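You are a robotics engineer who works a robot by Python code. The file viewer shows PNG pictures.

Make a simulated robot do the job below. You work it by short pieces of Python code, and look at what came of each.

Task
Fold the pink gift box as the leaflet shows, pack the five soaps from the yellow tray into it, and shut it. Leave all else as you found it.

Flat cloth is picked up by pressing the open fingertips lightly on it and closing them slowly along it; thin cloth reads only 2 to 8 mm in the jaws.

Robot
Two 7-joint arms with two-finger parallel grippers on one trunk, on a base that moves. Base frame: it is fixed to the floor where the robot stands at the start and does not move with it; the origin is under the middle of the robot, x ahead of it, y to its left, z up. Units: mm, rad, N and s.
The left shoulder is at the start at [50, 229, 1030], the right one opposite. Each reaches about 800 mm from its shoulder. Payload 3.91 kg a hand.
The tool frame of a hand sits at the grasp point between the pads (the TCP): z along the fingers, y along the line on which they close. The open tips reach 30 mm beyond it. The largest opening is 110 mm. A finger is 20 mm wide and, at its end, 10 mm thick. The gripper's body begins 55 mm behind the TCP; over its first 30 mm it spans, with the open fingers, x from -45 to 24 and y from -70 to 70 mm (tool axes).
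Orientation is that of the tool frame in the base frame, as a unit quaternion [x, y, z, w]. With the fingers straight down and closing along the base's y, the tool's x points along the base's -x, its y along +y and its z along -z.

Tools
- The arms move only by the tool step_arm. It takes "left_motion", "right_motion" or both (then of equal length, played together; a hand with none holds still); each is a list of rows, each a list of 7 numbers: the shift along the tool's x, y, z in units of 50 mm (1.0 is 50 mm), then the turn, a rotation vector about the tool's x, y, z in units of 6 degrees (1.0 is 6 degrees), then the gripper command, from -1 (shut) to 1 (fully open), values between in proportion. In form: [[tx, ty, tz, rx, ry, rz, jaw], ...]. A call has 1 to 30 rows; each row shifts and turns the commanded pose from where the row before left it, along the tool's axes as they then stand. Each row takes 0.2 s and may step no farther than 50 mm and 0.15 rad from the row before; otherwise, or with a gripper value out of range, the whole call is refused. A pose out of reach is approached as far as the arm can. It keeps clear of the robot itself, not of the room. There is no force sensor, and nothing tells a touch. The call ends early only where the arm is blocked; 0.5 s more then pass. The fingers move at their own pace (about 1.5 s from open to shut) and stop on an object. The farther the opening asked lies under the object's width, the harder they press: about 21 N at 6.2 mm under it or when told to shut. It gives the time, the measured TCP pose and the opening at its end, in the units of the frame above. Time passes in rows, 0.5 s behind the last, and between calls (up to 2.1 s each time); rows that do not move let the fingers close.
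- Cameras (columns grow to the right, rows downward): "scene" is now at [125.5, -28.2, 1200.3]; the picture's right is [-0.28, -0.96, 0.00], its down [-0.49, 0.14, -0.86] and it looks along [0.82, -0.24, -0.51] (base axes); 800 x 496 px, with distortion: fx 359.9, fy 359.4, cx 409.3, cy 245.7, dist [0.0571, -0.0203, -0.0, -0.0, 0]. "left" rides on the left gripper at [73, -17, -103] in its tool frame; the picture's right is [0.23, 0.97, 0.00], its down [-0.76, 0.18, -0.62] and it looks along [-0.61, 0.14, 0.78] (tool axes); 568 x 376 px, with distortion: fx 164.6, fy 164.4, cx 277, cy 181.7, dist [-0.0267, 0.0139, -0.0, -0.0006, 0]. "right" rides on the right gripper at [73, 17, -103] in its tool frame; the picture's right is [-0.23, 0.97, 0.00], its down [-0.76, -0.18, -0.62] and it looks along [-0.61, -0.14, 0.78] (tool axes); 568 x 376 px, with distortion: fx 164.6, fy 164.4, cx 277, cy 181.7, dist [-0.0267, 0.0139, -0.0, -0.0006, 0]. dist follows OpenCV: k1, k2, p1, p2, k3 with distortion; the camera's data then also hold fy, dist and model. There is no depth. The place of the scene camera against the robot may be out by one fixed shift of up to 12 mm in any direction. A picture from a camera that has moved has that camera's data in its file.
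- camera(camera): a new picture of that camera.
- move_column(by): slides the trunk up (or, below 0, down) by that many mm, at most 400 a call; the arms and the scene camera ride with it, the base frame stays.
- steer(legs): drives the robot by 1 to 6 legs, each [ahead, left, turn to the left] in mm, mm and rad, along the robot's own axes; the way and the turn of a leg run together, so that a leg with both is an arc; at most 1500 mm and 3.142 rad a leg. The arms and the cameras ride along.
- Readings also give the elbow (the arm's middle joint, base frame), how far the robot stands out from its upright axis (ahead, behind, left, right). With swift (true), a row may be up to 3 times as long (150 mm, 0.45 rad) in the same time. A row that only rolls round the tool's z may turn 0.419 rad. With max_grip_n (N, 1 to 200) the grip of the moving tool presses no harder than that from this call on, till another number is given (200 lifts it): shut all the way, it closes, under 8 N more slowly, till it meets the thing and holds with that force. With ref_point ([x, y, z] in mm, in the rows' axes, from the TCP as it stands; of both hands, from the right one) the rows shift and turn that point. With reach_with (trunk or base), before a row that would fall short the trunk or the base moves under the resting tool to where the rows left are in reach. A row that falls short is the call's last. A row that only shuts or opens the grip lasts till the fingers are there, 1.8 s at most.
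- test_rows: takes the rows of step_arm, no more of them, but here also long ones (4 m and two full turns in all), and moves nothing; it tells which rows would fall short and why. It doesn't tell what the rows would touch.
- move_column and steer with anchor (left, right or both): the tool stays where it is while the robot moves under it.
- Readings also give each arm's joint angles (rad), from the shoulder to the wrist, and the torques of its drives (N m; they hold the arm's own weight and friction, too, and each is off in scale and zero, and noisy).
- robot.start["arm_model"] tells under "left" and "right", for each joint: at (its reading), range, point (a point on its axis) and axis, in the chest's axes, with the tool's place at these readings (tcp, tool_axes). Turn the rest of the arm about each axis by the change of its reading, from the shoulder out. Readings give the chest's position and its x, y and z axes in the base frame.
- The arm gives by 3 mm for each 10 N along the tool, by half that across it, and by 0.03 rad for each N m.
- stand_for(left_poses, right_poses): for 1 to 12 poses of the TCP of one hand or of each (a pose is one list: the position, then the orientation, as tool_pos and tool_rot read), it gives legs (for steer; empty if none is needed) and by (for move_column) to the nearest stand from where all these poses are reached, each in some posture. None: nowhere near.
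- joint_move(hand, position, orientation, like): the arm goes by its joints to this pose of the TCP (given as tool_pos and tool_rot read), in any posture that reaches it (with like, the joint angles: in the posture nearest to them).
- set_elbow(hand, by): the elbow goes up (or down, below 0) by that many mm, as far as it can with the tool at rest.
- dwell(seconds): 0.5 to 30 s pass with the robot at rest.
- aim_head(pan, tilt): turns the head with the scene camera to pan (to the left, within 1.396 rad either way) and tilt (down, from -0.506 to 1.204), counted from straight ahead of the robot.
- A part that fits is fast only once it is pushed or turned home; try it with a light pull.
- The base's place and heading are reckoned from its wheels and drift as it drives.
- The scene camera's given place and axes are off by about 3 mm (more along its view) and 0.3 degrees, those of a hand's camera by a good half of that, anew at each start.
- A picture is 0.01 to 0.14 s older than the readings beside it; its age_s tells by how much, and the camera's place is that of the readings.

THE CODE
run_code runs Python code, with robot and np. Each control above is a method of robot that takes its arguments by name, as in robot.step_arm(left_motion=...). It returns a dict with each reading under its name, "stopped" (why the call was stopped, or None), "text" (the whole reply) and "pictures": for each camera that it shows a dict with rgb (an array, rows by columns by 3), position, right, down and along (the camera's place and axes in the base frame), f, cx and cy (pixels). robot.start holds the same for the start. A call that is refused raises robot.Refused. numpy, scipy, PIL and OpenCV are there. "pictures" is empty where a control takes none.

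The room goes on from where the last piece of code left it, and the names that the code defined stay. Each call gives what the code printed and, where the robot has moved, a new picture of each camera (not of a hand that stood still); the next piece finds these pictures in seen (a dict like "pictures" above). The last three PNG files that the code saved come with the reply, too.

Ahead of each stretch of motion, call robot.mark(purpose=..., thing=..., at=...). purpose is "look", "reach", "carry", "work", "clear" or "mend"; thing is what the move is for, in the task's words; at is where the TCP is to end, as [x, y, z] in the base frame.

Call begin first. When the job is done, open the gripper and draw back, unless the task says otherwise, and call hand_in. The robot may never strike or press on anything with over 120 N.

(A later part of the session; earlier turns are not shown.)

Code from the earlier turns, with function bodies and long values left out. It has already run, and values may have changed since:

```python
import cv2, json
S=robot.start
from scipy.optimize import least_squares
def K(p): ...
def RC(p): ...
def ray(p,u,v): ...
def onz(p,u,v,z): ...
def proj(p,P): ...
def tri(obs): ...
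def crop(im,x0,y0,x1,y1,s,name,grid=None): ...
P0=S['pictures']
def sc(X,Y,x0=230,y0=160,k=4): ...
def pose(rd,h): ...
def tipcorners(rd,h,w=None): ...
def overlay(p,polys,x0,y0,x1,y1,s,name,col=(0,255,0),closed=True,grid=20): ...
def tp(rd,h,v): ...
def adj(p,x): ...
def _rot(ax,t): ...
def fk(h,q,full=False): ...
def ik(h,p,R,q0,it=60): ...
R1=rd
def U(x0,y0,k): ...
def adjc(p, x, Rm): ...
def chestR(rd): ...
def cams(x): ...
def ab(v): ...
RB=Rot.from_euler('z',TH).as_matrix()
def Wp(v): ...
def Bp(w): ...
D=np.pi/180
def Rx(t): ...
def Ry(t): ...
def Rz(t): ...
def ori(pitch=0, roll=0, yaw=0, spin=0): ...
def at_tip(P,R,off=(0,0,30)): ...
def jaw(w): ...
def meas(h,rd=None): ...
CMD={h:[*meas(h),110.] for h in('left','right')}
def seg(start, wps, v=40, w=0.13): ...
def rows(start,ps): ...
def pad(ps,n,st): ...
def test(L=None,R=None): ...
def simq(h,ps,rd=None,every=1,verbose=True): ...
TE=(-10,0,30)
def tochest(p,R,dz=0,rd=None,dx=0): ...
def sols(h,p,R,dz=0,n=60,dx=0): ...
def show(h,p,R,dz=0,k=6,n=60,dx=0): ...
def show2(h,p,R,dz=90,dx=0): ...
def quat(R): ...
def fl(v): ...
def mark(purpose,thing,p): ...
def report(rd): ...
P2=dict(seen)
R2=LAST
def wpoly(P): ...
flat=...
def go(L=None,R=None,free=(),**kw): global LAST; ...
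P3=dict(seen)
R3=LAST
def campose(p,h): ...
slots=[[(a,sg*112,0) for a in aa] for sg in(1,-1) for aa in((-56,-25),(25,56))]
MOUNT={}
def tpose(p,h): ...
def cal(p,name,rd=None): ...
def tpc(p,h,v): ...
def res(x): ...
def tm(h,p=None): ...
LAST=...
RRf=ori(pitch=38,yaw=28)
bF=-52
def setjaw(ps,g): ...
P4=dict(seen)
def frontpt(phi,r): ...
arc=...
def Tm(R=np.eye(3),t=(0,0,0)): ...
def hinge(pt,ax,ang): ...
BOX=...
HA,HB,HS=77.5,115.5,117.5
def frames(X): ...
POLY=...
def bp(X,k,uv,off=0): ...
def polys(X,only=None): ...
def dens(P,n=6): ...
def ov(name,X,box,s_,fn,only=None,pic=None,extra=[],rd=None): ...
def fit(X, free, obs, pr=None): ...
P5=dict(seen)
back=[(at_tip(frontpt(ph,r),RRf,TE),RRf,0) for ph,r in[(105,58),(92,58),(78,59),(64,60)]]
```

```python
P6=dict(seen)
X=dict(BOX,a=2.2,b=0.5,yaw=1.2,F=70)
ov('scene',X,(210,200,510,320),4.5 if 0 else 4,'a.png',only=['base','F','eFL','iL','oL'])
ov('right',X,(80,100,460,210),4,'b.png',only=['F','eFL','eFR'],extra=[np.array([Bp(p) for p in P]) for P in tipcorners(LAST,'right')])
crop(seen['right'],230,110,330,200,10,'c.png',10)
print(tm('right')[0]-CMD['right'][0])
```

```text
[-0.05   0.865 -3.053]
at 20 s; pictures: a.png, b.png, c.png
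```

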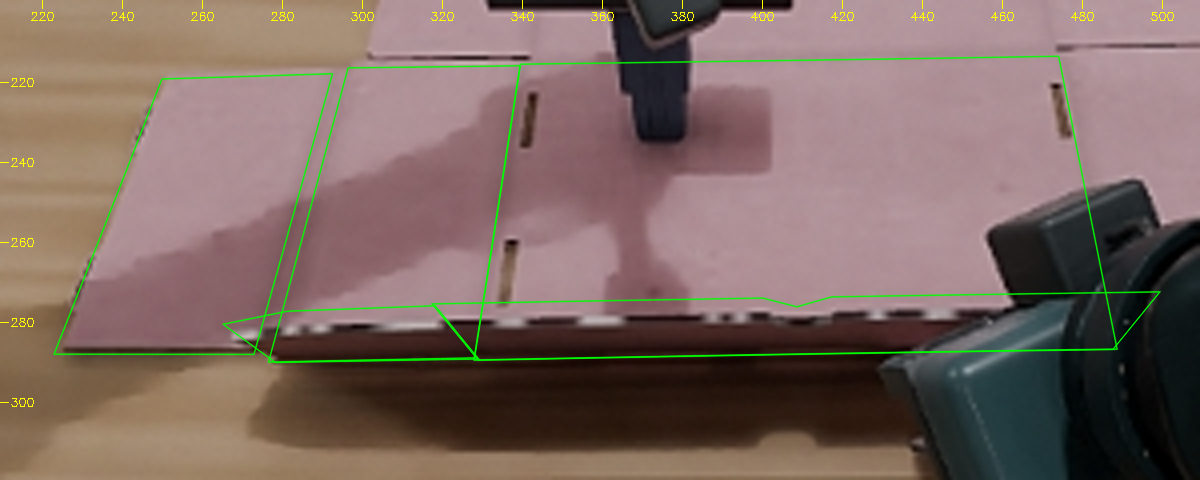

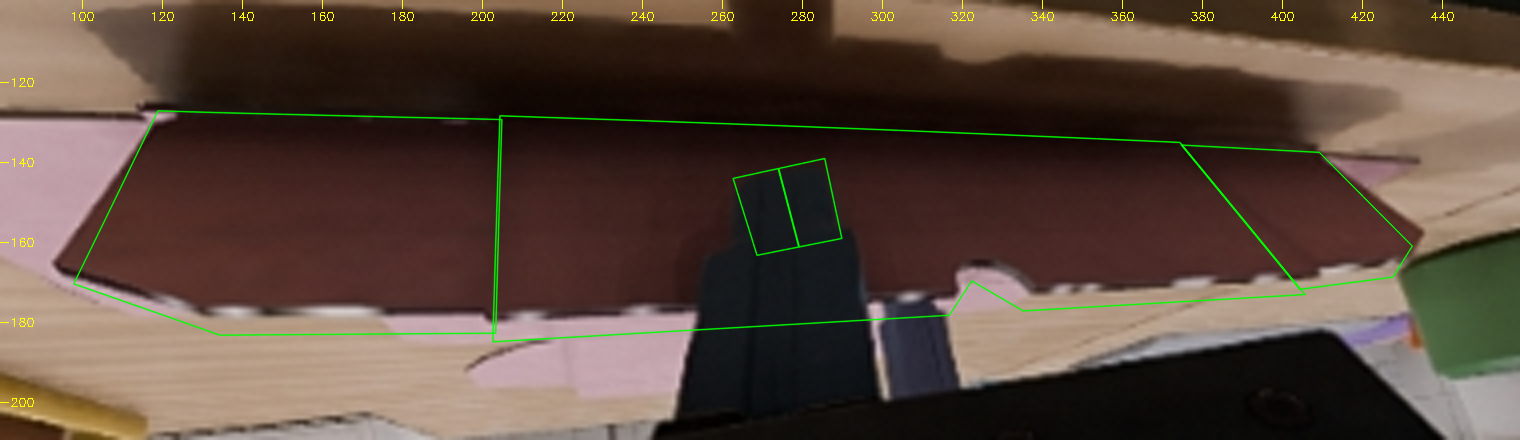

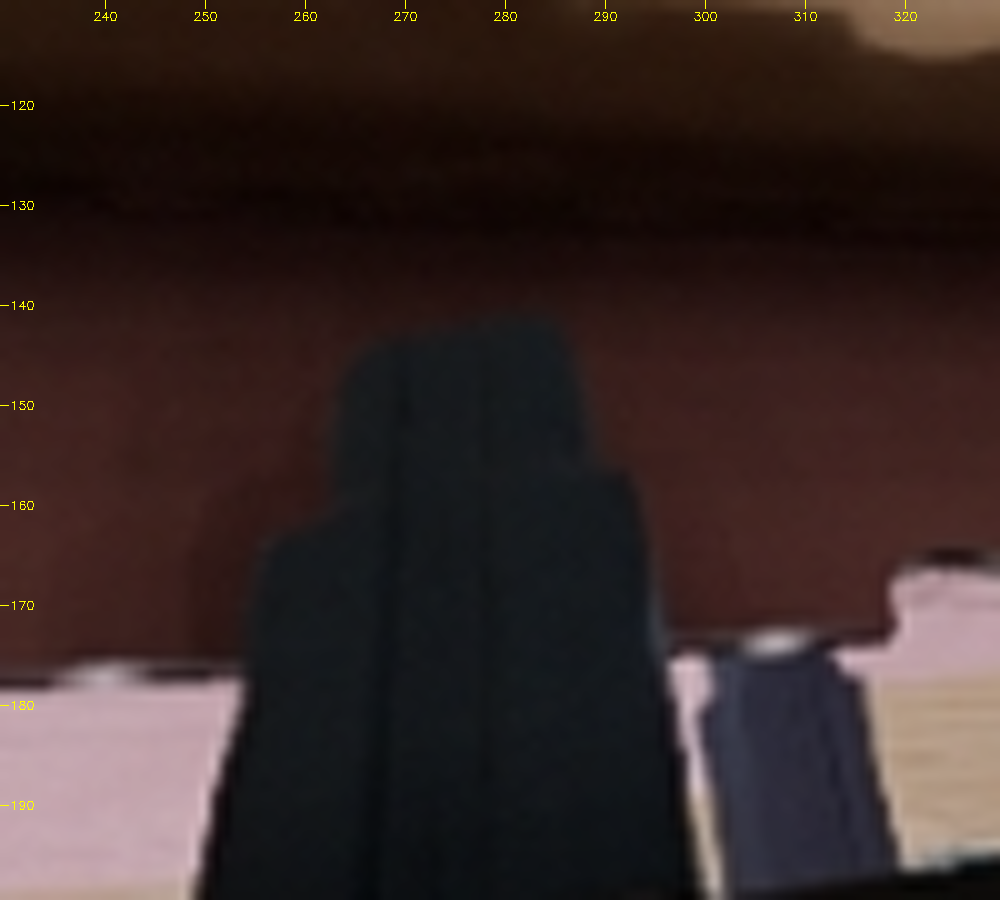

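```python
CMD['right'][0]=CMD['right'][0]-[0.8,0,2.6]
back=[(at_tip(frontpt(ph,r),RRf,TE),RRf,0) for ph,r in[(50,60),(36,61),(24,62)]]
mark("clear","pink gift box: front wall",back[-1][0])
rd=go(R=back,free=['right'])
print(tm('right')[0]-CMD['right'][0])
```

```text
t 20.6 stopped None
left tcp [35.7 56.9 33.1] err [0.4 1.1 2.9] rot [ 0.2 -0.4 -0.2] w 0.0 q [ 1.46  0.29 -1.69  1.28 -1.64  1.4  -2.14] tau [10.08, -1.29, 3.2, 3.22, 0.71, 0.19, -0.13]
right tcp [-159.2  -62.7   43.8] err [-2.6  1.7  0.1] rot [-0.2 -0.2 -0.1] w 0.1 q [ 1.3   0.65 -1.87  2.45  0.4  -1.36  1.49] tau [9.56, 0.42, 5.06, 2.53, -0.47, -0.08, -0.11]
[-0.742  2.192  0.083]
at 21 s; pictures: scene, right
```

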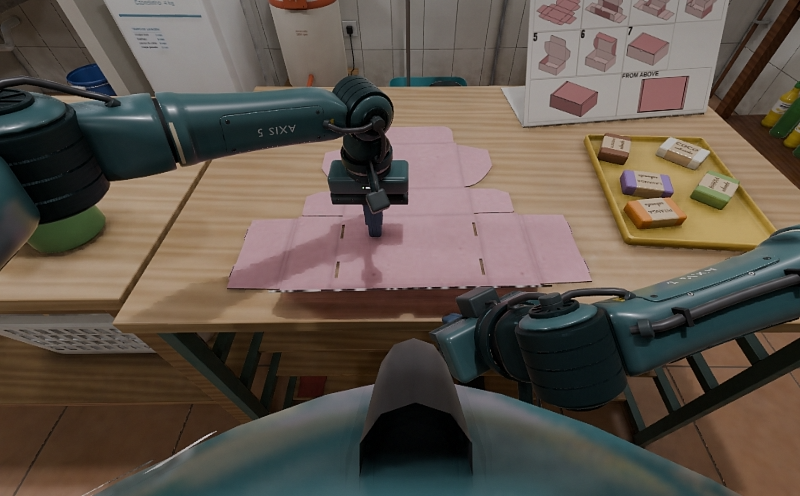

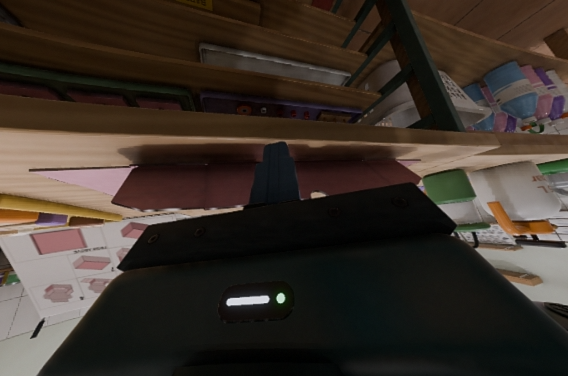

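```python
P7=dict(seen)
X=dict(BOX,a=2.2,b=0.5,yaw=1.2,F=53)
ov('scene',X,(210,200,610,320),4,'a.png',only=['base','F','eFL','eFR','iL','iR'])
ov('right',X,(20,130,460,230),3.5 if 0 else 3,'b.png',only=['F','eFL','eFR','iR'])
```

```text
at 21 s; pictures: a.png, b.png
```

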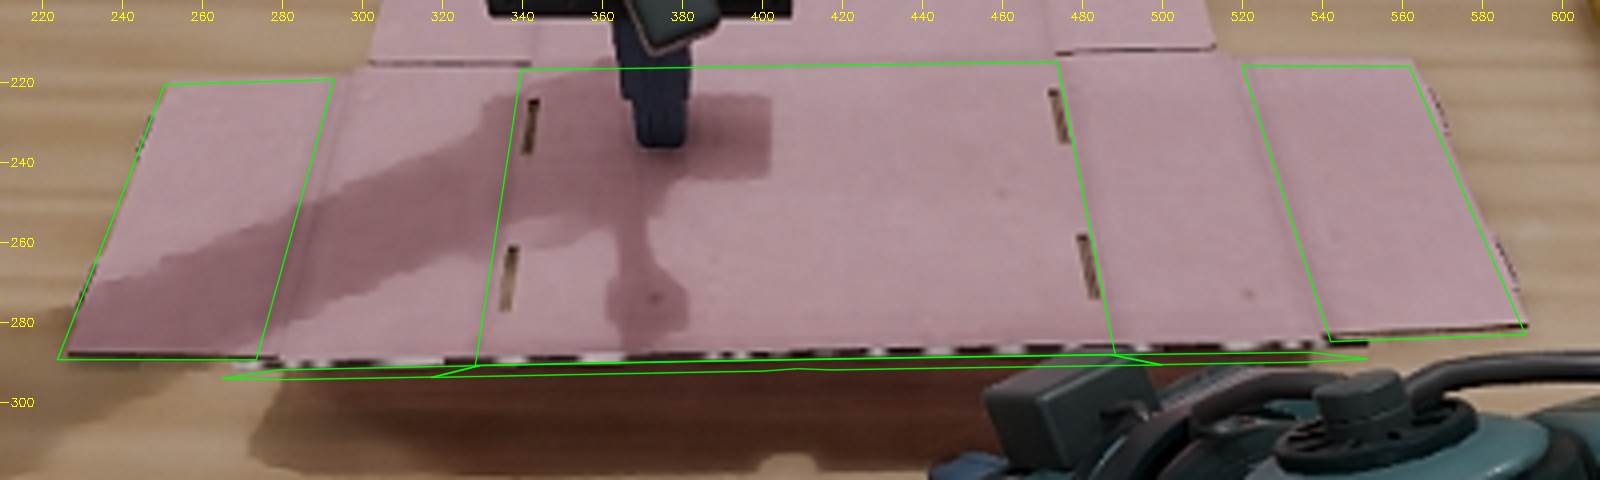

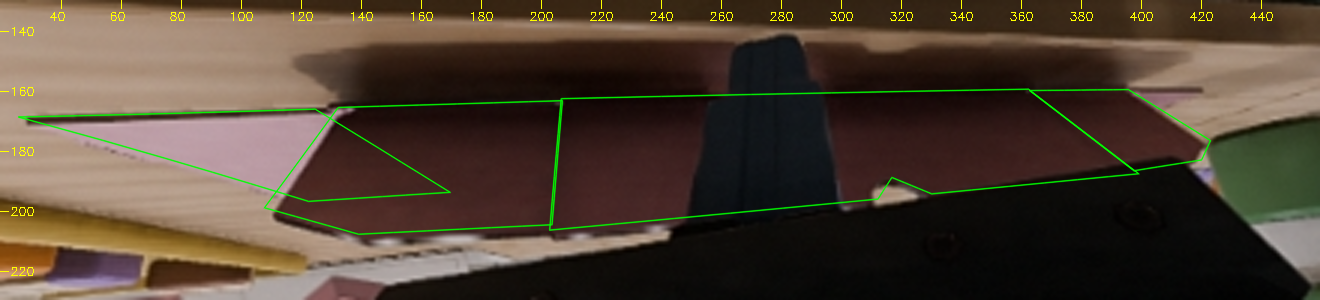

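```python
def tipcloud(w=0,ch=3):
    pts_=[]
    for sg in(1,-1):
        for x_ in(10,-10):
            pts_+= [(x_,sg*w/2,30),(x_,sg*(w/2+10-ch),30),(x_,sg*(w/2+10),30-ch)]
    return np.array(pts_,float)
def touch(Pc,n,R,cloud=None):
    # TCP such that the tip's extreme point along n lies on the plane through Pc, the leading points centred on Pc
    cl=(tipcloud() if cloud is None else cloud)@R.T; d=cl@n; wgt=np.exp((d-d.max())/2.5); c=(cl*wgt[:,None]).sum(0)/wgt.sum()
    c=c+n*(d.max()-c@n); return np.array(Pc,float)-c
def frontp(ph,r,b,R):
    u=np.array([-np.cos(ph*D),0,np.sin(ph*D)]); n=np.array([np.sin(ph*D),0,np.cos(ph*D)])
    return (touch(np.array([-76.5,b,1.2])+u*r-n*1,n,R),R,0)
Rb=ori(pitch=33,yaw=22)
arc=[frontp(40,58,-56,RRf),frontp(58,58,-60,RRf),frontp(76,58,-64,RRf),frontp(94,58,-68,RRf),frontp(110,58,-70,ori(pitch=37,yaw=26)),frontp(124,58,-70,ori(pitch=35,yaw=24)),frontp(136,57,-70,Rb),frontp(146,55,-70,Rb),frontp(153,52,-70,Rb),frontp(158,50,-70,Rb),frontp(158,50,-70,Rb)]
back=[frontp(148,55,-70,Rb),frontp(132,58,-70,Rb),frontp(114,59,-70,Rb),frontp(96,60,-70,Rb),frontp(80,62,-70,Rb),frontp(62,66,-70,Rb)]
print(np.array([p[0] for p in arc+back]).round())
test(R=arc+back)
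mark("work","pink gift box: front wall",arc[-1][0])
rd=go(R=arc)
P8={n:robot.camera(camera=n)['pictures'][n] for n in('scene','right','left')}; R8=LAST
ov('scene',dict(X,F=158),(210,160,610,320),4,'a.png',only=['base','F','eFL','eFR','iL','iR'],pic=P8['scene'])
mark("clear","pink gift box: front wall",back[-1][0])
rd=go(R=back,free=['right'])
```

```text
[[-148.  -63.   53.]
 [-135.  -66.   65.]
 [-118.  -70.   73.]
 [-100.  -75.   76.]
 [ -84.  -76.   74.]
 [ -70.  -76.   70.]
 [ -58.  -75.   65.]
 [ -48.  -73.   59.]
 [ -44.  -72.   55.]
 [ -41.  -72.   51.]
 [ -41.  -72.   51.]
 [ -46.  -73.   58.]
 [ -62.  -75.   67.]
 [ -79.  -75.   75.]
 [ -97.  -74.   80.]
 [-114.  -74.   81.]
 [-134.  -74.   77.]]
right 17 every row is in reach
t 23.0 stopped None
left tcp [35.3 56.  33.9] err [-0.   0.2  3.7] rot [ 0.2 -0.4 -0.2] w 0.0 q [ 1.46  0.29 -1.68  1.28 -1.64  1.4  -2.14] tau [10.15, -1.39, 3.1, 3.08, 0.66, 0.36, -0.13]
right tcp [-42.7 -72.1  57.7] err [-1.3 -0.   6.6] rot [ 0.3 -0.4  0.2] w 0.1 q [ 1.44  0.64 -1.76  2.1   0.78 -1.17  1.27] tau [8.86, 0.65, 3.87, -1.5, -0.44, -0.14, -0.06]
t 24.6 stopped None
left tcp [35.3 56.  33.9] err [-0.   0.2  3.7] rot [ 0.  -0.2 -0.2] w 0.0 q [ 1.46  0.29 -1.69  1.28 -1.64  1.4  -2.14] tau [9.92, -0.86, 3.25, 2.47, 0.35, 0.05, -0.14]
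right tcp [-134.4  -74.    77.7] err [-0.5 -0.1  0.7] rot [0.2 0.1 0. ] w 0.1 q [ 1.43  0.66 -1.76  2.42  0.71 -1.39  1.48] tau [9.88, 0.03, 5.3, 1.2, -0.4, -0.06, -0.11]
at 25 s; pictures: scene, right, a.png
```

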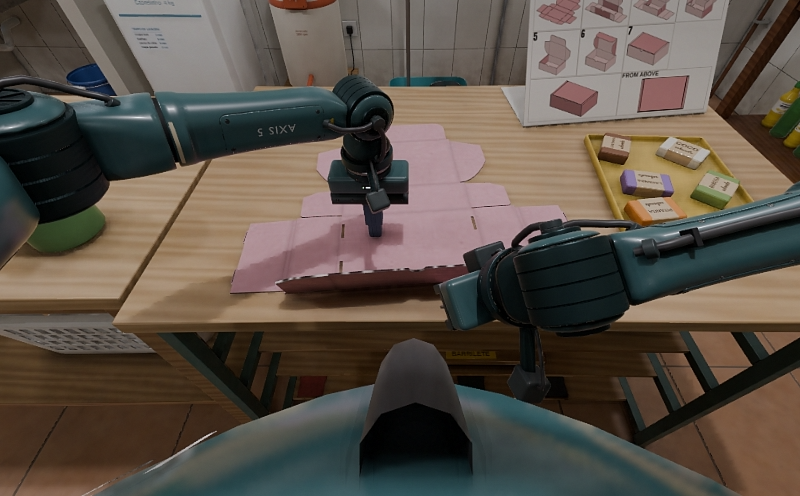

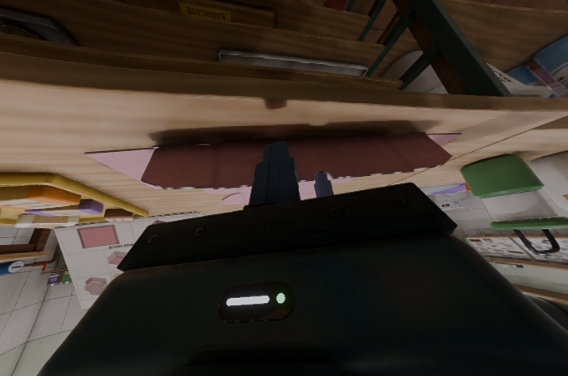

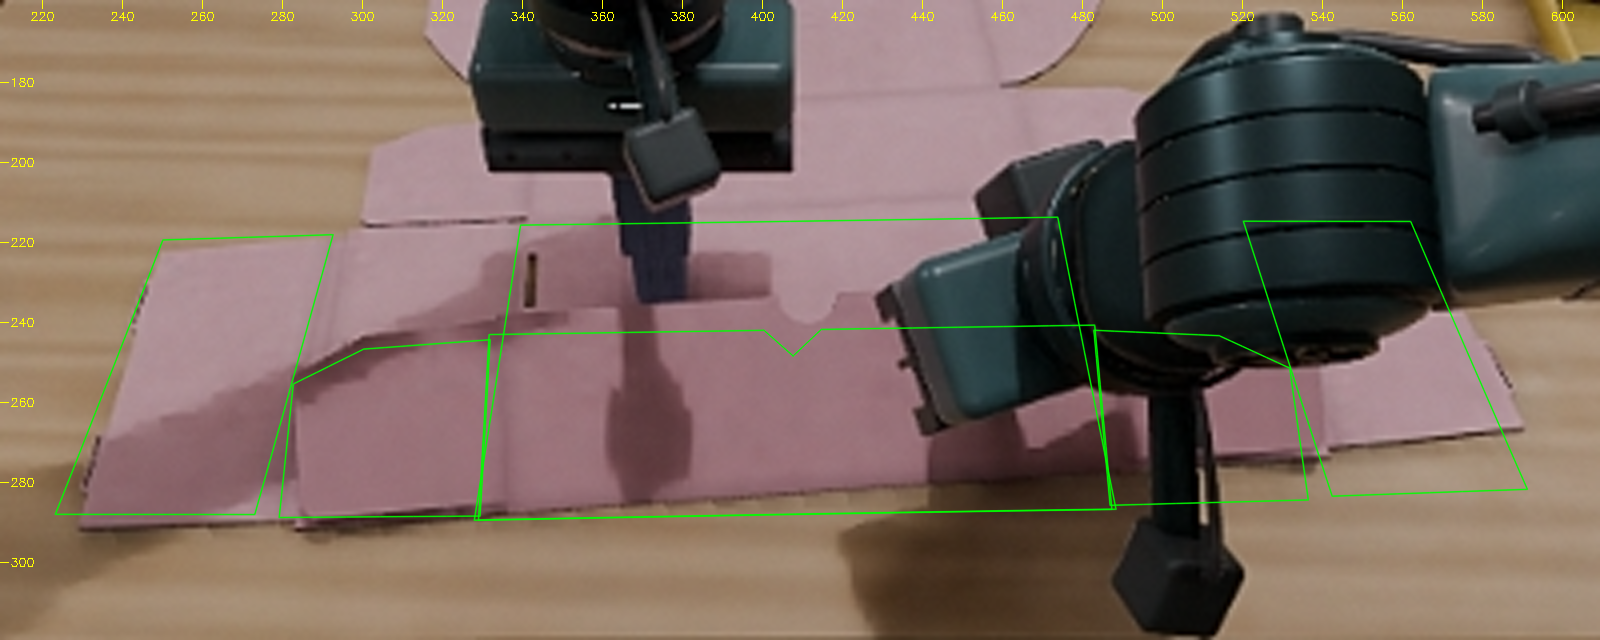

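```python
P9=dict(seen); R9=LAST
print(R8['chest position'],R9['chest position'])
crop(P9['scene'],210,110,610,320,4,'a.png',20)
crop(P9['right'],70,110,480,210,4,'b.png',20)
crop(P8['right'],0,0,568,260,3,'c.png',20)
```

```text
[290.8, 19.7, 1108.9] [291.2, 19.6, 1110.9]
at 25 s; pictures: a.png, b.png, c.png
```

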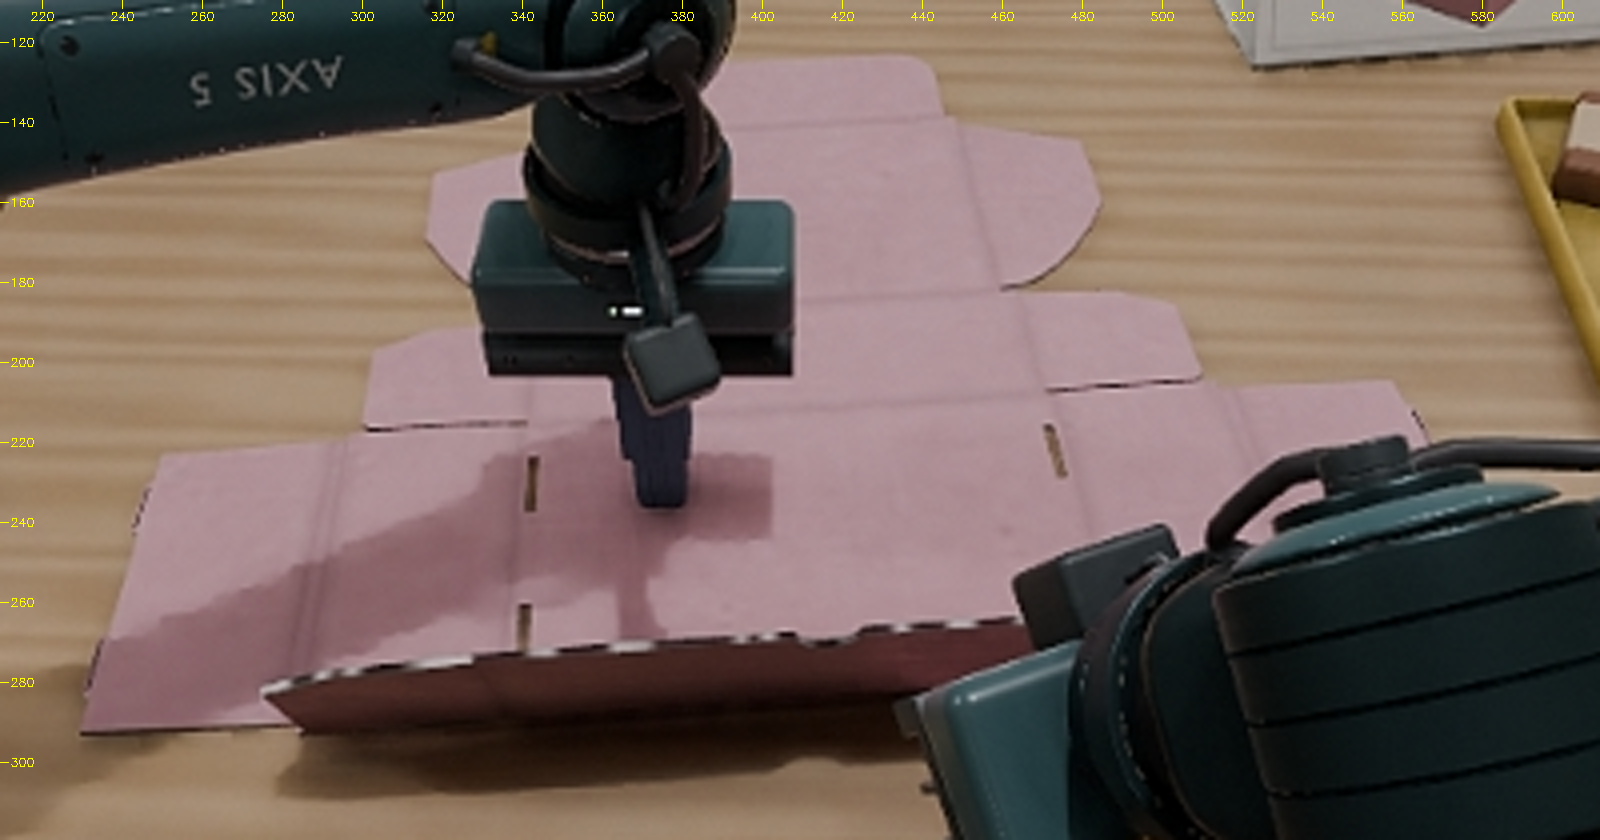

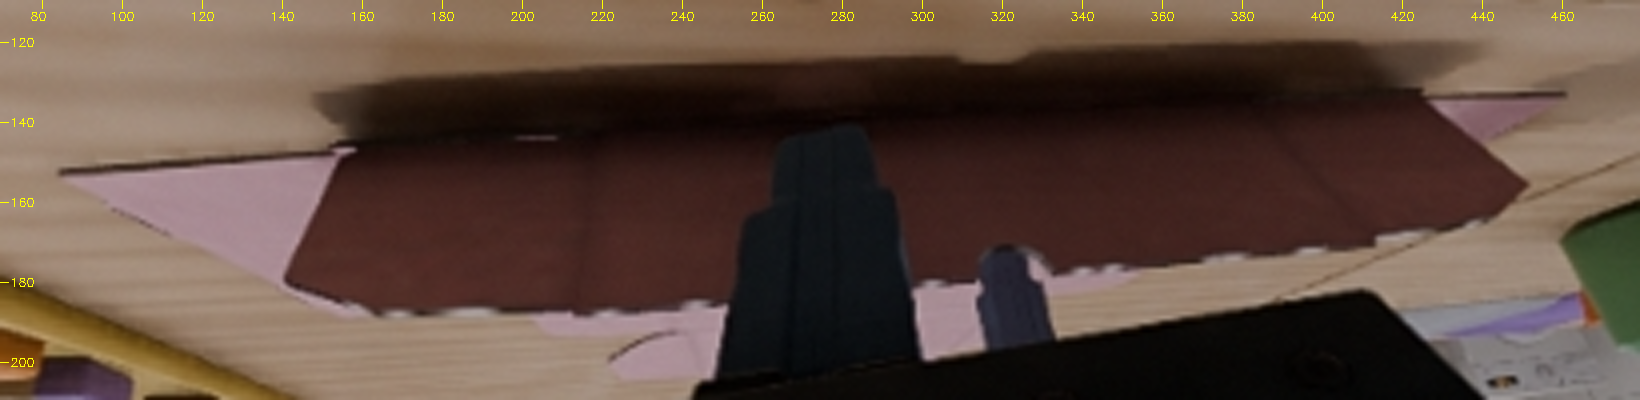

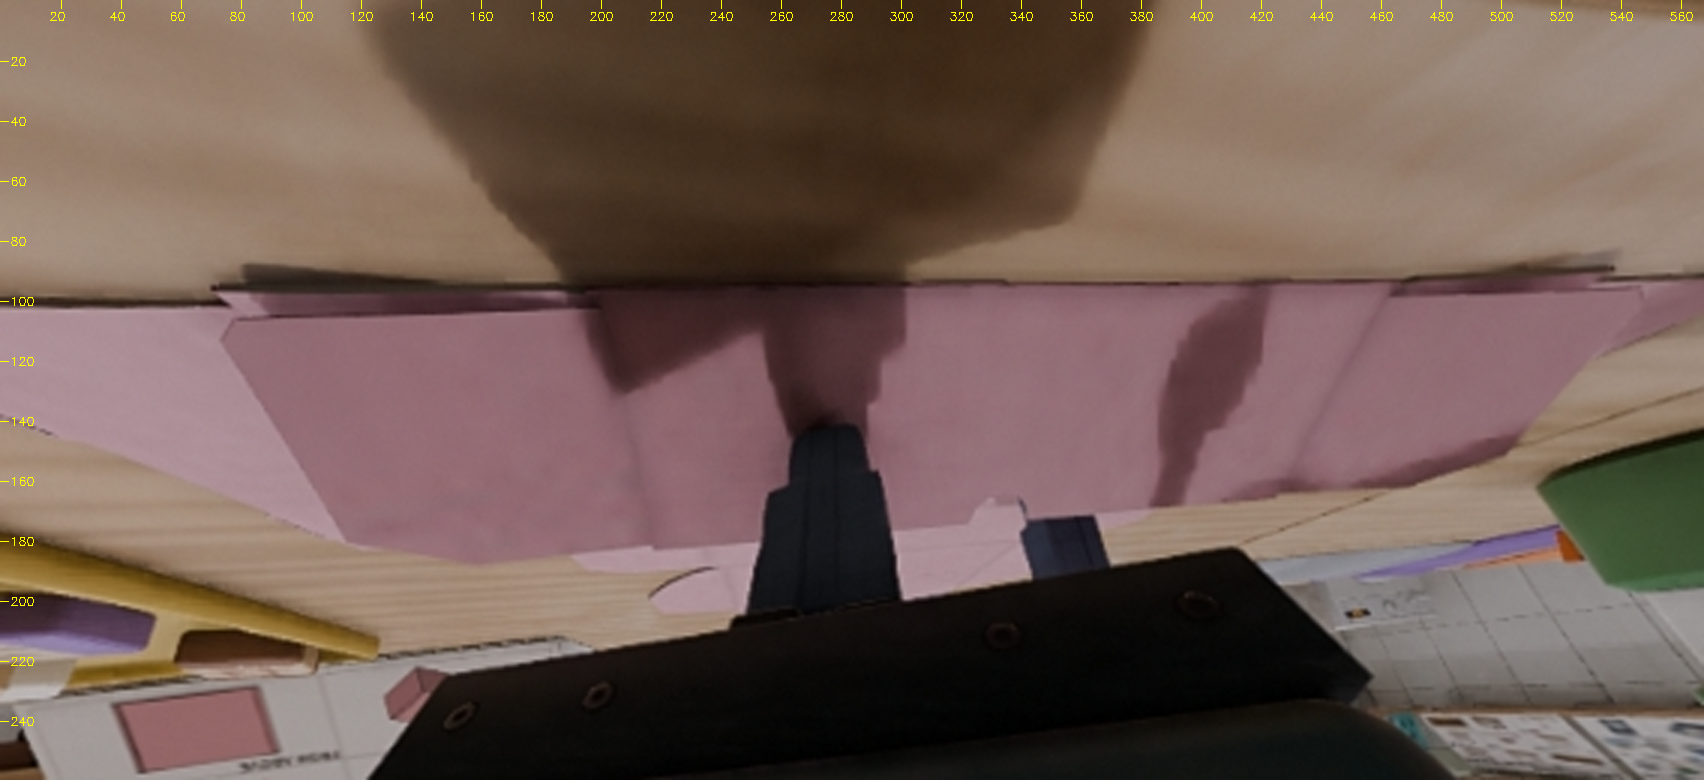

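```python
sa=U(210,110,4); rb=U(70,110,4); r8=U(0,0,3)
cS,cR=cal(P9['scene'],'scene'),cal(P9['right'],'right')
X=fit(dict(BOX,z=2,F=75),['a','b','yaw','F'],[(cS,'iL',(-71,269),sa(82,732)),(cS,'iL',(71,269),sa(162,455)),(cS,'iR',(71,-269),sa(1393,381)),(cS,'base',(78.5,116),sa(527,423)),(cS,'base',(78.5,-116),sa(1046,391)),
 (cS,'fR',(268,-171),sa(1080,141)),(cS,'eFL',(-131,188),sa(262,690)),(cR,'iR',(-71,-269),rb(60,174)),(cR,'iL',(-71,269),rb(1566,96)),(cR,'eFR',(-131,-188),rb(284,283)),(cR,'eFL',(-131,188),rb(1528,186)),(cR,'F',(-149.6,-116),rb(574,315)),(cR,'F',(-149.6,116),rb(1376,242))])
c8=cal(P8['right'],'right')
_=fit(dict(X,F=150),['F','a'],[(c8,'F',(-149.6,-116),r8(654,548)),(c8,'F',(-149.6,116),r8(1278,497)),(c8,'eFR',(-131,-188),r8(345,541)),(c8,'eFL',(-131,188),r8(1506,454)),(c8,'oR',(-76.5,-191.5),r8(213,289)),(c8,'oL',(-76.5,191.5),r8(1613,270))])
c5=cal(P5['right'],'right')
ov('right',dict(BOX,a=2.2,b=.5,yaw=1.2,F=117),(0,60,568,220),3,'a.png',pic=P5['right'],only=['F','eFL','eFR','oL','oR'])
```

```text
{'a': np.float64(12.7), 'b': np.float64(-3.7), 'yaw': np.float64(4.9), 'F': np.float64(69.7)} res [-1.3 -0.2 -0.6 -0.5 -0.7 -0.1 -0.7 -0.6  0.1 -0.3 -0.   0.3 -1.2  0.2 -0.3  0.7  0.1  0.2 -0.9  0.1 -0.5  0.6 -1.3  0.1  0.2  0.7]
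{'F': np.float64(135.1), 'a': np.float64(10.4)} res [-3.1  3.1  7.2  1.8  1.3 -7.4 -5.2 -4.4  1.   0.6 -0.2  0.2]
at 25 s; pictures: a.png
```

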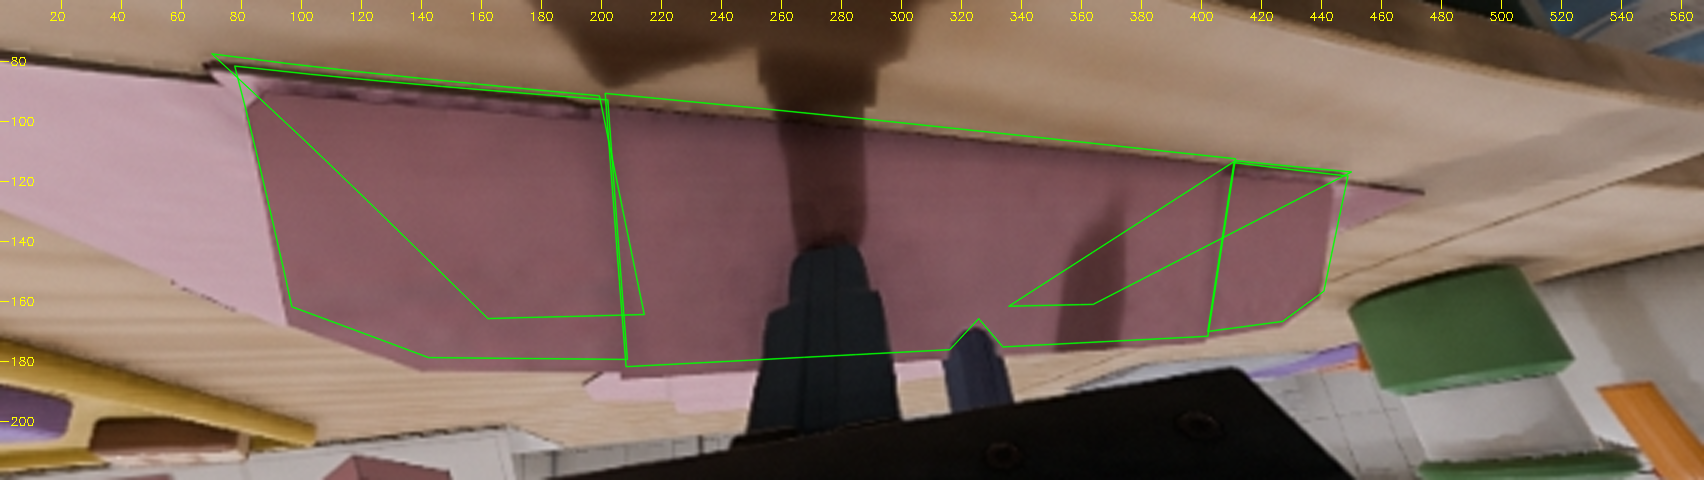

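```python
FREE=[('left',S['left_joint angles'],S['left_joint torques']),('left',R1['left_joint angles'],R1['left_joint torques']),('left',R2['left_joint angles'],R2['left_joint torques']),('left',R3['left_joint angles'],R3['left_joint torques']),
('left',[1.475,0.297,-1.679,1.299,-1.628,1.414,-2.128],[13.89,-0.88,5.82,2.48,0.19,0.0,-0.15]),
('right',S['right_joint angles'],S['right_joint torques']),('right',R2['right_joint angles'],R2['right_joint torques']),
('right',[1.552,0.572,-1.482,2.299,1.44,-1.609,1.37],[10.25,0.86,5.75,-0.02,-0.22,-0.03,-0.05]),
('right',[1.2,0.65,-1.95,2.38,0.24,-1.32,1.51],[9.41,0.9,5.09,3.11,-0.45,-0.09,-0.12]),
('right',[1.3,0.65,-1.87,2.45,0.4,-1.36,1.49],[9.56,0.42,5.06,2.53,-0.47,-0.08,-0.11]),('right',R9['right_joint angles'],R9['right_joint torques'])]
def greg(h,q):
    p,R,P,A=fk(h,q,True); g=np.array([0,0,9.81e-3]); cols=[]
    for pt,nj in((P[3],3),(P[5],5),(p,7)):
        c=np.array([np.cross(A[i],pt-P[i])@g if i<nj else 0 for i in range(7)]); cols.append(c)
    return np.array(cols).T
GM={}
def gfit():
    for h in('left','right'):
        d=[(q,t) for hh,q,t in FREE if hh==h]; G=[greg(h,np.array(q)) for q,t in d]
        def f(x): return np.r_[np.ravel([((g@x[:3])*(1+x[3:10])+x[10:17]-t)/[.3,.4,.2,.3,.06,.06,.04] for g,(q,t) in zip(G,d)]),x[3:10]/.05,x[10:17]/[.5,.5,.3,.3,.15,.15,.15]]
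        o=least_squares(f,np.r_[2,1.5,.3,np.zeros(14)]); GM[h]=o.x
def force(h,q=None,t=None,tip=(0,0,25)):
    q=np.array(LAST[h+'_joint angles'] if q is None else q); t=np.array(LAST[h+'_joint torques'] if t is None else t); x=GM[h]
    te=(t-x[10:17])/(1+x[3:10])-greg(h,q)@x[:3]; p,R,P,A=fk(h,q,True); J=np.cross(A,p+R@np.array(tip,float)-P)/1000
    w=1/np.array([.6,.6,.4,.4,.12,.12,.1]); f=np.linalg.lstsq(J*w[:,None],te*w,rcond=None)[0]
    return (RB.T@chestR(LAST)@f).round(1)   # force of the hand on the world, work frame
gfit(); print(GM)
for hh,q,t in FREE: print(hh,force(hh,q,t),end=' ')
print('\npush1',force('right',[1.42,0.69,-1.77,2.26,0.66,-1.18,1.29],[11.17,-0.07,7.18,0.24,-1.13,0.4,-0.16]))
print('66deg',force('right',[1.4,0.68,-1.79,2.41,0.57,-1.3,1.41],[9.79,0.3,5.41,1.39,-0.64,-0.12,-0.06]))
print('push2',force('right',R8['right_joint angles'],R8['right_joint torques']),'pin',force('left',R8['left_joint angles'],R8['left_joint torques']),force('left'))
```

```text
{'left': array([ 2.085,  0.524,  1.239, -0.013,  0.001,  0.03 , -0.019,  0.   , -0.   , -0.   , -0.129, -0.353,  0.209,  1.791,  0.17 , -0.02 , -0.16 ]), 'right': array([ 2.207,  1.414,  0.447, -0.001, -0.008,  0.035, -0.014, -0.015,  0.   , -0.   ,  0.238,  0.228,  0.367, -0.013,  0.016, -0.104, -0.094])}
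left [-0.2 -0.2 -0.1] left [-0.2 -0.1  0.3] left [-0.1 -0.1 -0.5] left [-0.1  0.1  0.5] left [-0.4 -0.2 -0.2] right [0.1 0.1 0. ] right [ 0.   0.1 -0.3] right [ 0.4  0.2 -0.7] right [ 0.  -0.1  0.3] right [-0.1 -0.1  0.3] right [ 0.4  0.3 -0.8] 
push1 [ 4.6  3.3 -1.1]
66deg [ 1.1  0.1 -0.4]
push2 [  6.9   2.1 -11. ] pin [-3.1  0.  -7.1] [-1.  -0.3 -8.3]
at 25 s; pictures: none, as the robot has not moved
```

```python
def boxe(lo,hi):
    c=np.array([[x,y,z] for x in(lo[0],hi[0]) for y in(lo[1],hi[1]) for z in(lo[2],hi[2])],float)
    return [c[list(i)] for i in((0,1,3,2),(4,5,7,6),(0,1,5,4),(2,3,7,6))]
def circ(r,z): return np.array([[r*np.cos(t),r*np.sin(t),z] for t in np.linspace(0,2*np.pi,24,endpoint=False)])
def handwire(h,w):
    sg=-1 if h=='left' else 1; Rm=MOUNT[h][1]; c=np.array([73,17*sg,-103.])
    Ls=boxe((-19,-63,-73),(19,63,-55))+boxe((-30,-63,-112),(30,63,-73))+[circ(40,-112),circ(40,-150)]+[P@Rm+c for P in boxe((-21,-21,-25),(21,21,0))]
    for s_ in(1,-1): Ls+=boxe((-10,s_*w/2,-50),(10,s_*(w/2+15),8))+boxe((-10,s_*w/2,8),(10,s_*(w/2+10),30))
    return Ls
def hw(h,pic,w):
    p,R=tpose(pic,h); return [P@R.T+p for P in handwire(h,w)]
overlay(cal(P0['scene'],'scene',S),hw('right',P0['right'],110),500,20,780,290,4,'a.png')
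overlay(cal(P9['scene'],'scene',R9),hw('left',P8['left'],0)+hw('right',P9['right'],0),300,60,660,420,3,'b.png')
overlay(cal(P0['scene'],'scene',S),hw('left',P0['left'],110),0,40,280,340,4,'c.png');
```

```text
at 25 s; pictures: a.png, b.png, c.png
```

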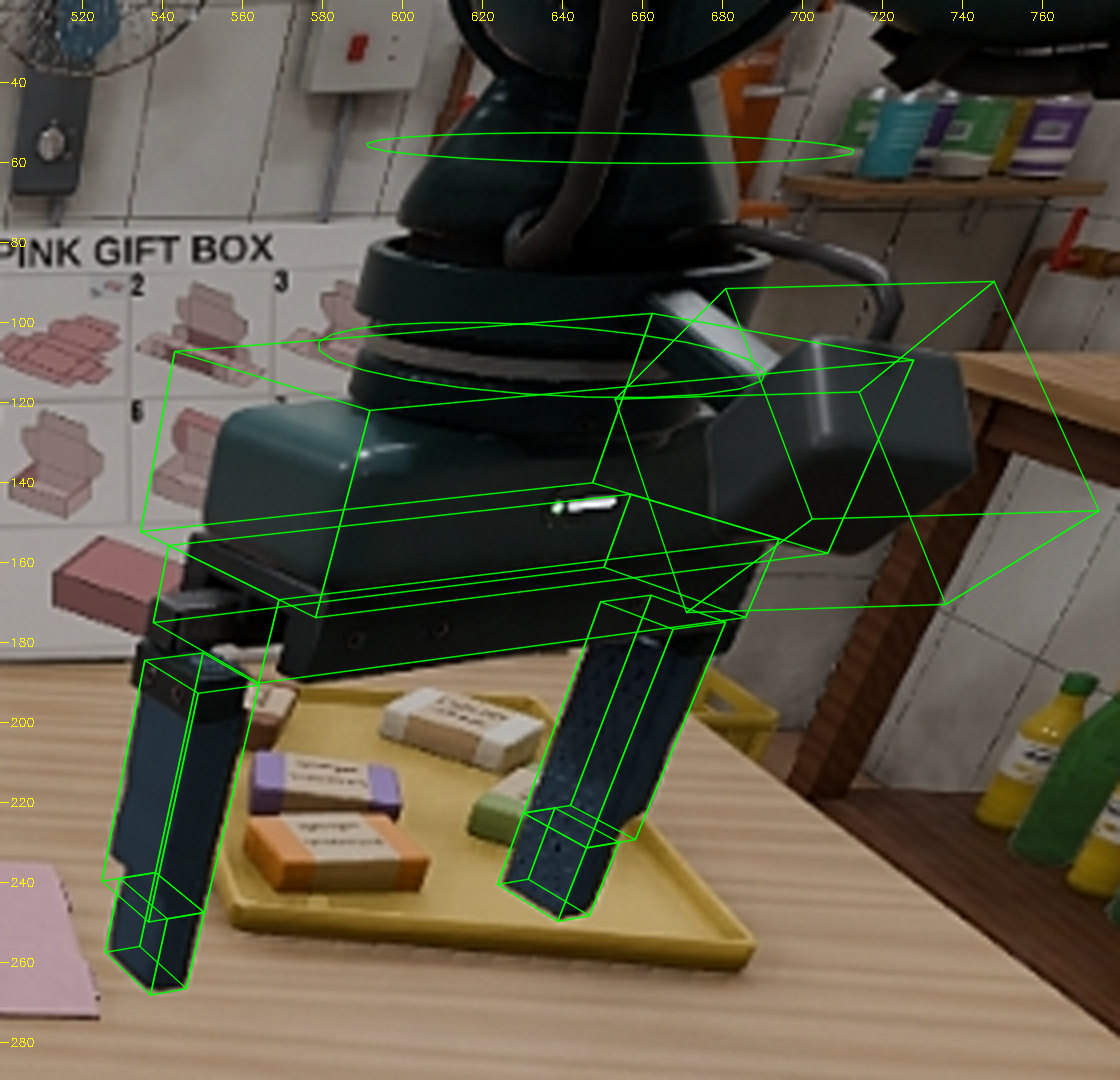

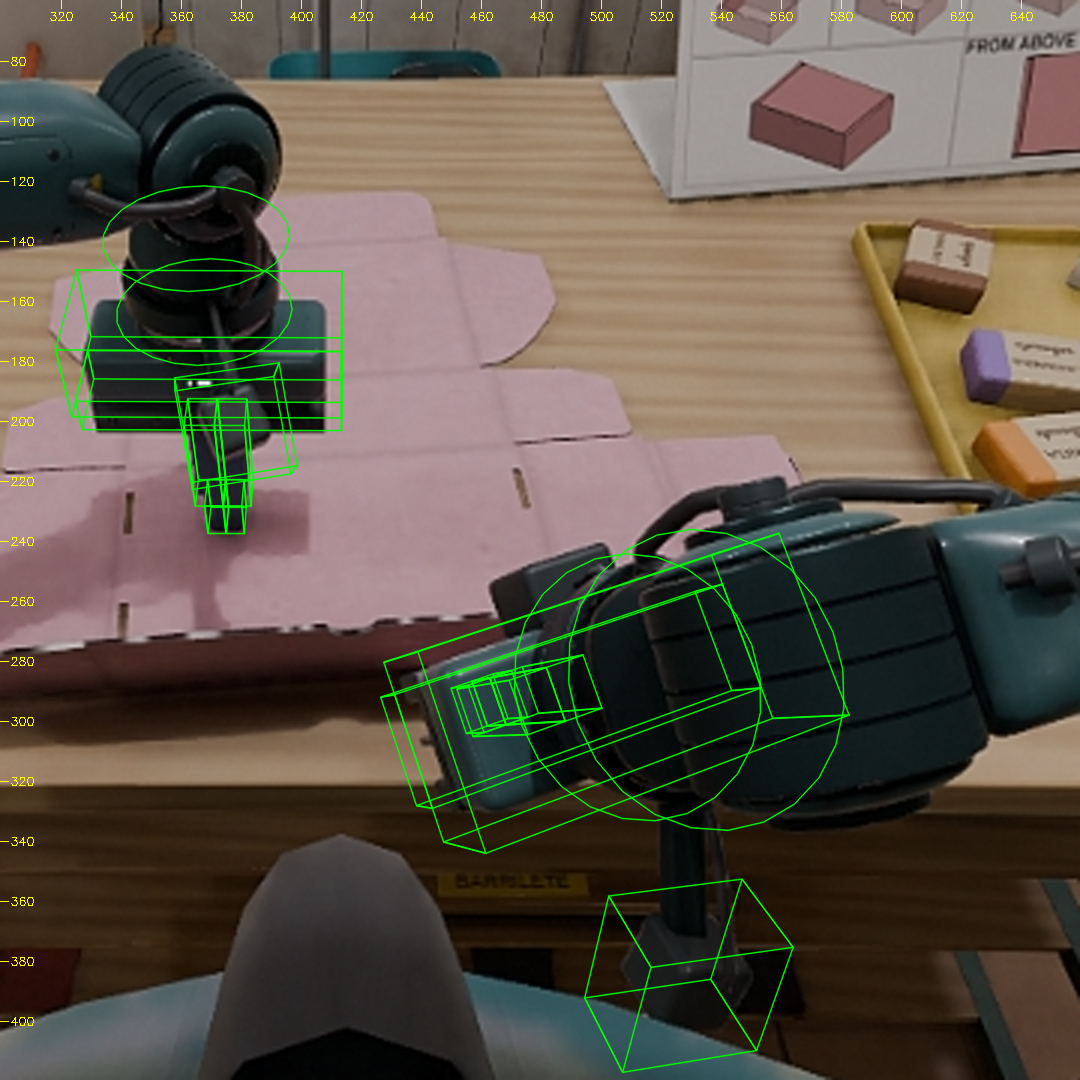

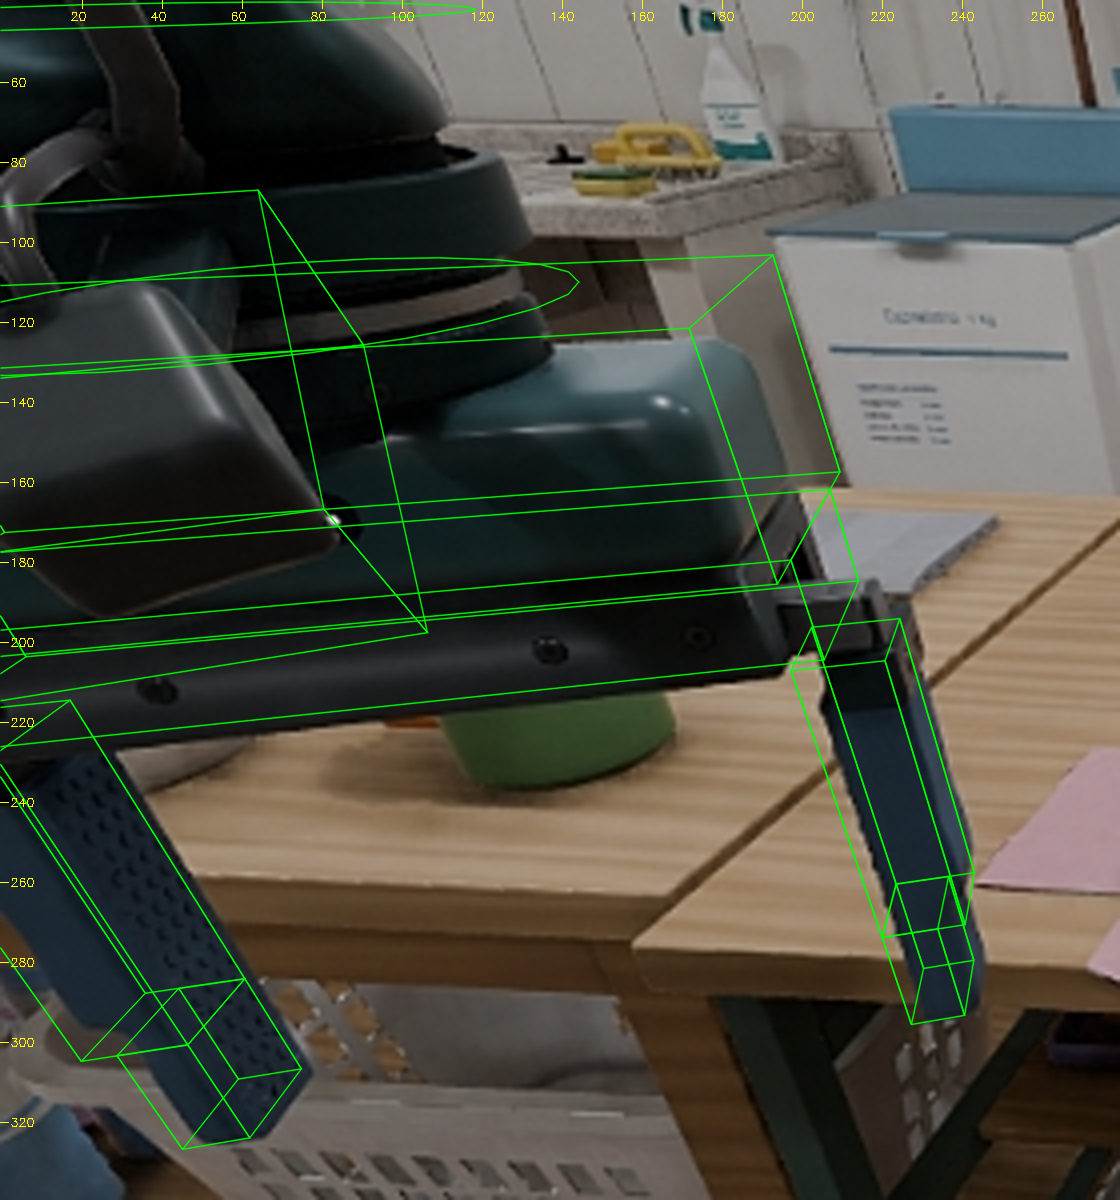

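```python
from matplotlib.path import Path as _P
```

```text
Traceback (most recent call last):
  File "code35", line 2, in <module>
    from matplotlib.path import Path as _P
ModuleNotFoundError: No module named 'matplotlib'
at 25 s; pictures: none, as the robot has not moved
```

```python
def samp(P,st=5):
    P=np.array(P,np.float32); lo,hi=P.min(0),P.max(0)
    g=[(u,v) for u in np.arange(lo[0],hi[0],st) for v in np.arange(lo[1],hi[1],st) if cv2.pointPolygonTest(P,(float(u),float(v)),False)>0]
    e=np.concatenate([np.linspace(p,q,max(2,int(np.linalg.norm(p-q)/2.5))) for p,q in zip(P,np.roll(P,-1,0))])
    a=np.vstack([e]+([g] if g else [])); return np.c_[a,np.zeros(len(a)),np.ones(len(a))]
SAMP={k:samp(P) for k,P in POLY.items()}
def cloud(X,only=None):
    T=frames(X); return {k:(SAMP[k]@T[k].T)[:,:3] for k in POLY if not only or k in only}
def sdbox(Q,lo,hi):
    c=(np.array(lo)+hi)/2; e=np.abs(np.array(hi)-lo)/2; d=np.abs(Q-c)-e
    return np.linalg.norm(np.maximum(d,0),axis=1)+np.minimum(d.max(1),0)
def parts(h,Q,w):
    sg=-1 if h=='left' else 1; o={}
    for s_,n in((1,'f+'),(-1,'f-')):
        o[n]=np.minimum(sdbox(Q,(-10,s_*w/2,8),(10,s_*(w/2+10),30)),sdbox(Q,(-10,s_*w/2,-62),(10,s_*(w/2+15),8)))
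    o['body']=np.minimum(sdbox(Q,(-24,-57,-103),(24,57,-55)),sdbox(Q,(-45,-25,-100),(-20,25,-62)))
    rr=np.hypot(Q[:,0],Q[:,1]); o['wrist']=np.minimum(np.hypot(np.maximum(rr-37,0),np.maximum(np.abs(Q[:,2]+135)-33,0)),np.linalg.norm(Q-[0,0,-190],axis=1)-52)
    o['cam']=np.minimum(np.linalg.norm(Q-[79,18*sg,-111],axis=1)-23,sdbox(Q,(30,4*sg,-130),(70,22*sg,-112)))
    return o
def clear(h,ps,X,only=None,skip=(),cl=None):
    p,R,w=ps; cl=cl or cloud(X,only); out=[]
    for k,P in cl.items():
        for n,d in parts(h,(P-p)@R,w).items():
            if (n,k) not in skip: out.append((round(float(d.min()),1),n,k))
    return sorted(out)
HP=np.array([[x,y,z] for x in(-24,24) for y in(-57,57) for z in(-103,-55)]+[[-45,y,z] for y in(-25,25) for z in(-100,-62)],float)
def lowest(h,ps):
    p,R,w=ps; sg=-1 if h=='left' else 1
    return dict(body=round((HP@R.T+p)[:,2].min()),cam=round((R@[79,18*sg,-111]+p)[2]-23),wrist=round((R@[0,0,-190]+p)[2]-52),tip=round((tipcloud(w)@R.T+p)[:,2].min(),1))
X0=dict(BOX,a=0,b=0,z=1,yaw=0,F=70)
cl130=cloud(dict(X0,B=130),['F','eFL','eFR','B','eBL','eBR','lid','tk','fL','fR'])
best=[]
for a_ in(-50,-35,-20,-5):
  for b_ in(20,60,95):
    for tilt in(30,40,50,60,68):
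      for az in(-90,-75,-60,-45,-30,-15,0):
        for spin in(0,45,90,135,180,225,270,315):
            R=ori(pitch=tilt,yaw=az,spin=spin); p=touch([a_,b_,2],np.array([0,0,-1.]),R); lo=lowest('left',(p,R,0))
            if min(lo['body'],lo['cam'],lo['wrist'])<8: continue
            c=clear('left',(p,R,0),None,cl={k:v[::3] for k,v in cl130.items()})[0]; best.append((c[0],a_,b_,tilt,az,spin,c[1:]))
for b_ in(20,60,95):
    for a_ in(-50,-35,-20,-5): print(sorted([t for t in best if t[2]==b_ and t[1]==a_],reverse=True)[:3])
```

```text
[(1.4, -50, 20, 30, 0, 270, ('body', 'F')), (1.4, -50, 20, 30, 0, 90, ('body', 'F')), (-0.9, -50, 20, 30, 0, 0, ('wrist', 'tk'))]
[(1.3, -35, 20, 50, -60, 45, ('wrist', 'F')), (-5.3, -35, 20, 40, 0, 0, ('body', 'F')), (-5.8, -35, 20, 40, -45, 0, ('body', 'F'))]
[(6.2, -20, 20, 40, 0, 0, ('body', 'F')), (0.5, -20, 20, 50, -45, 45, ('wrist', 'F')), (-2.1, -20, 20, 40, -15, 0, ('body', 'F'))]
[(1.8, -5, 20, 50, -45, 45, ('body', 'lid')), (0.4, -5, 20, 40, 0, 0, ('wrist', 'tk')), (-2.4, -5, 20, 50, 0, 0, ('body', 'F'))]
[(5.7, -50, 60, 40, -60, 45, ('body', 'F')), (2.7, -50, 60, 50, -75, 45, ('body', 'F')), (1.4, -50, 60, 30, 0, 270, ('body', 'F'))]
[(4.6, -35, 60, 50, -60, 45, ('wrist', 'eFL')), (4.6, -35, 60, 40, -45, 45, ('body', 'eFL')), (-0.1, -35, 60, 40, -60, 45, ('body', 'fL'))]
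[(6.2, -20, 60, 40, 0, 0, ('body', 'F')), (2.8, -20, 60, 50, -60, 45, ('body', 'fL')), (2.2, -20, 60, 50, -45, 45, ('body', 'eFL'))]
[(2.0, -5, 60, 50, -45, 45, ('body', 'fL')), (0.5, -5, 60, 40, 0, 0, ('wrist', 'tk')), (-2.4, -5, 60, 50, 0, 0, ('body', 'F'))]
[(6.5, -50, 95, 40, -60, 45, ('body', 'eFL')), (4.6, -50, 95, 30, -45, 45, ('body', 'fL')), (4.3, -50, 95, 50, -75, 45, ('body', 'eFL'))]
[(7.7, -35, 95, 50, -60, 45, ('body', 'F')), (6.9, -35, 95, 40, -45, 45, ('body', 'eFL')), (1.3, -35, 95, 50, -75, 225, ('body', 'eFL'))]
[(6.2, -20, 95, 40, 0, 0, ('body', 'F')), (5.3, -20, 95, 50, -45, 45, ('body', 'eFL')), (2.4, -20, 95, 50, -60, 45, ('body', 'fL'))]
[(6.6, -5, 95, 60, -75, 180, ('body', 'eFL')), (1.9, -5, 95, 50, -45, 45, ('body', 'fL')), (1.5, -5, 95, 40, -15, 0, ('body', 'fL'))]
at 25 s; pictures: none, as the robot has not moved
```

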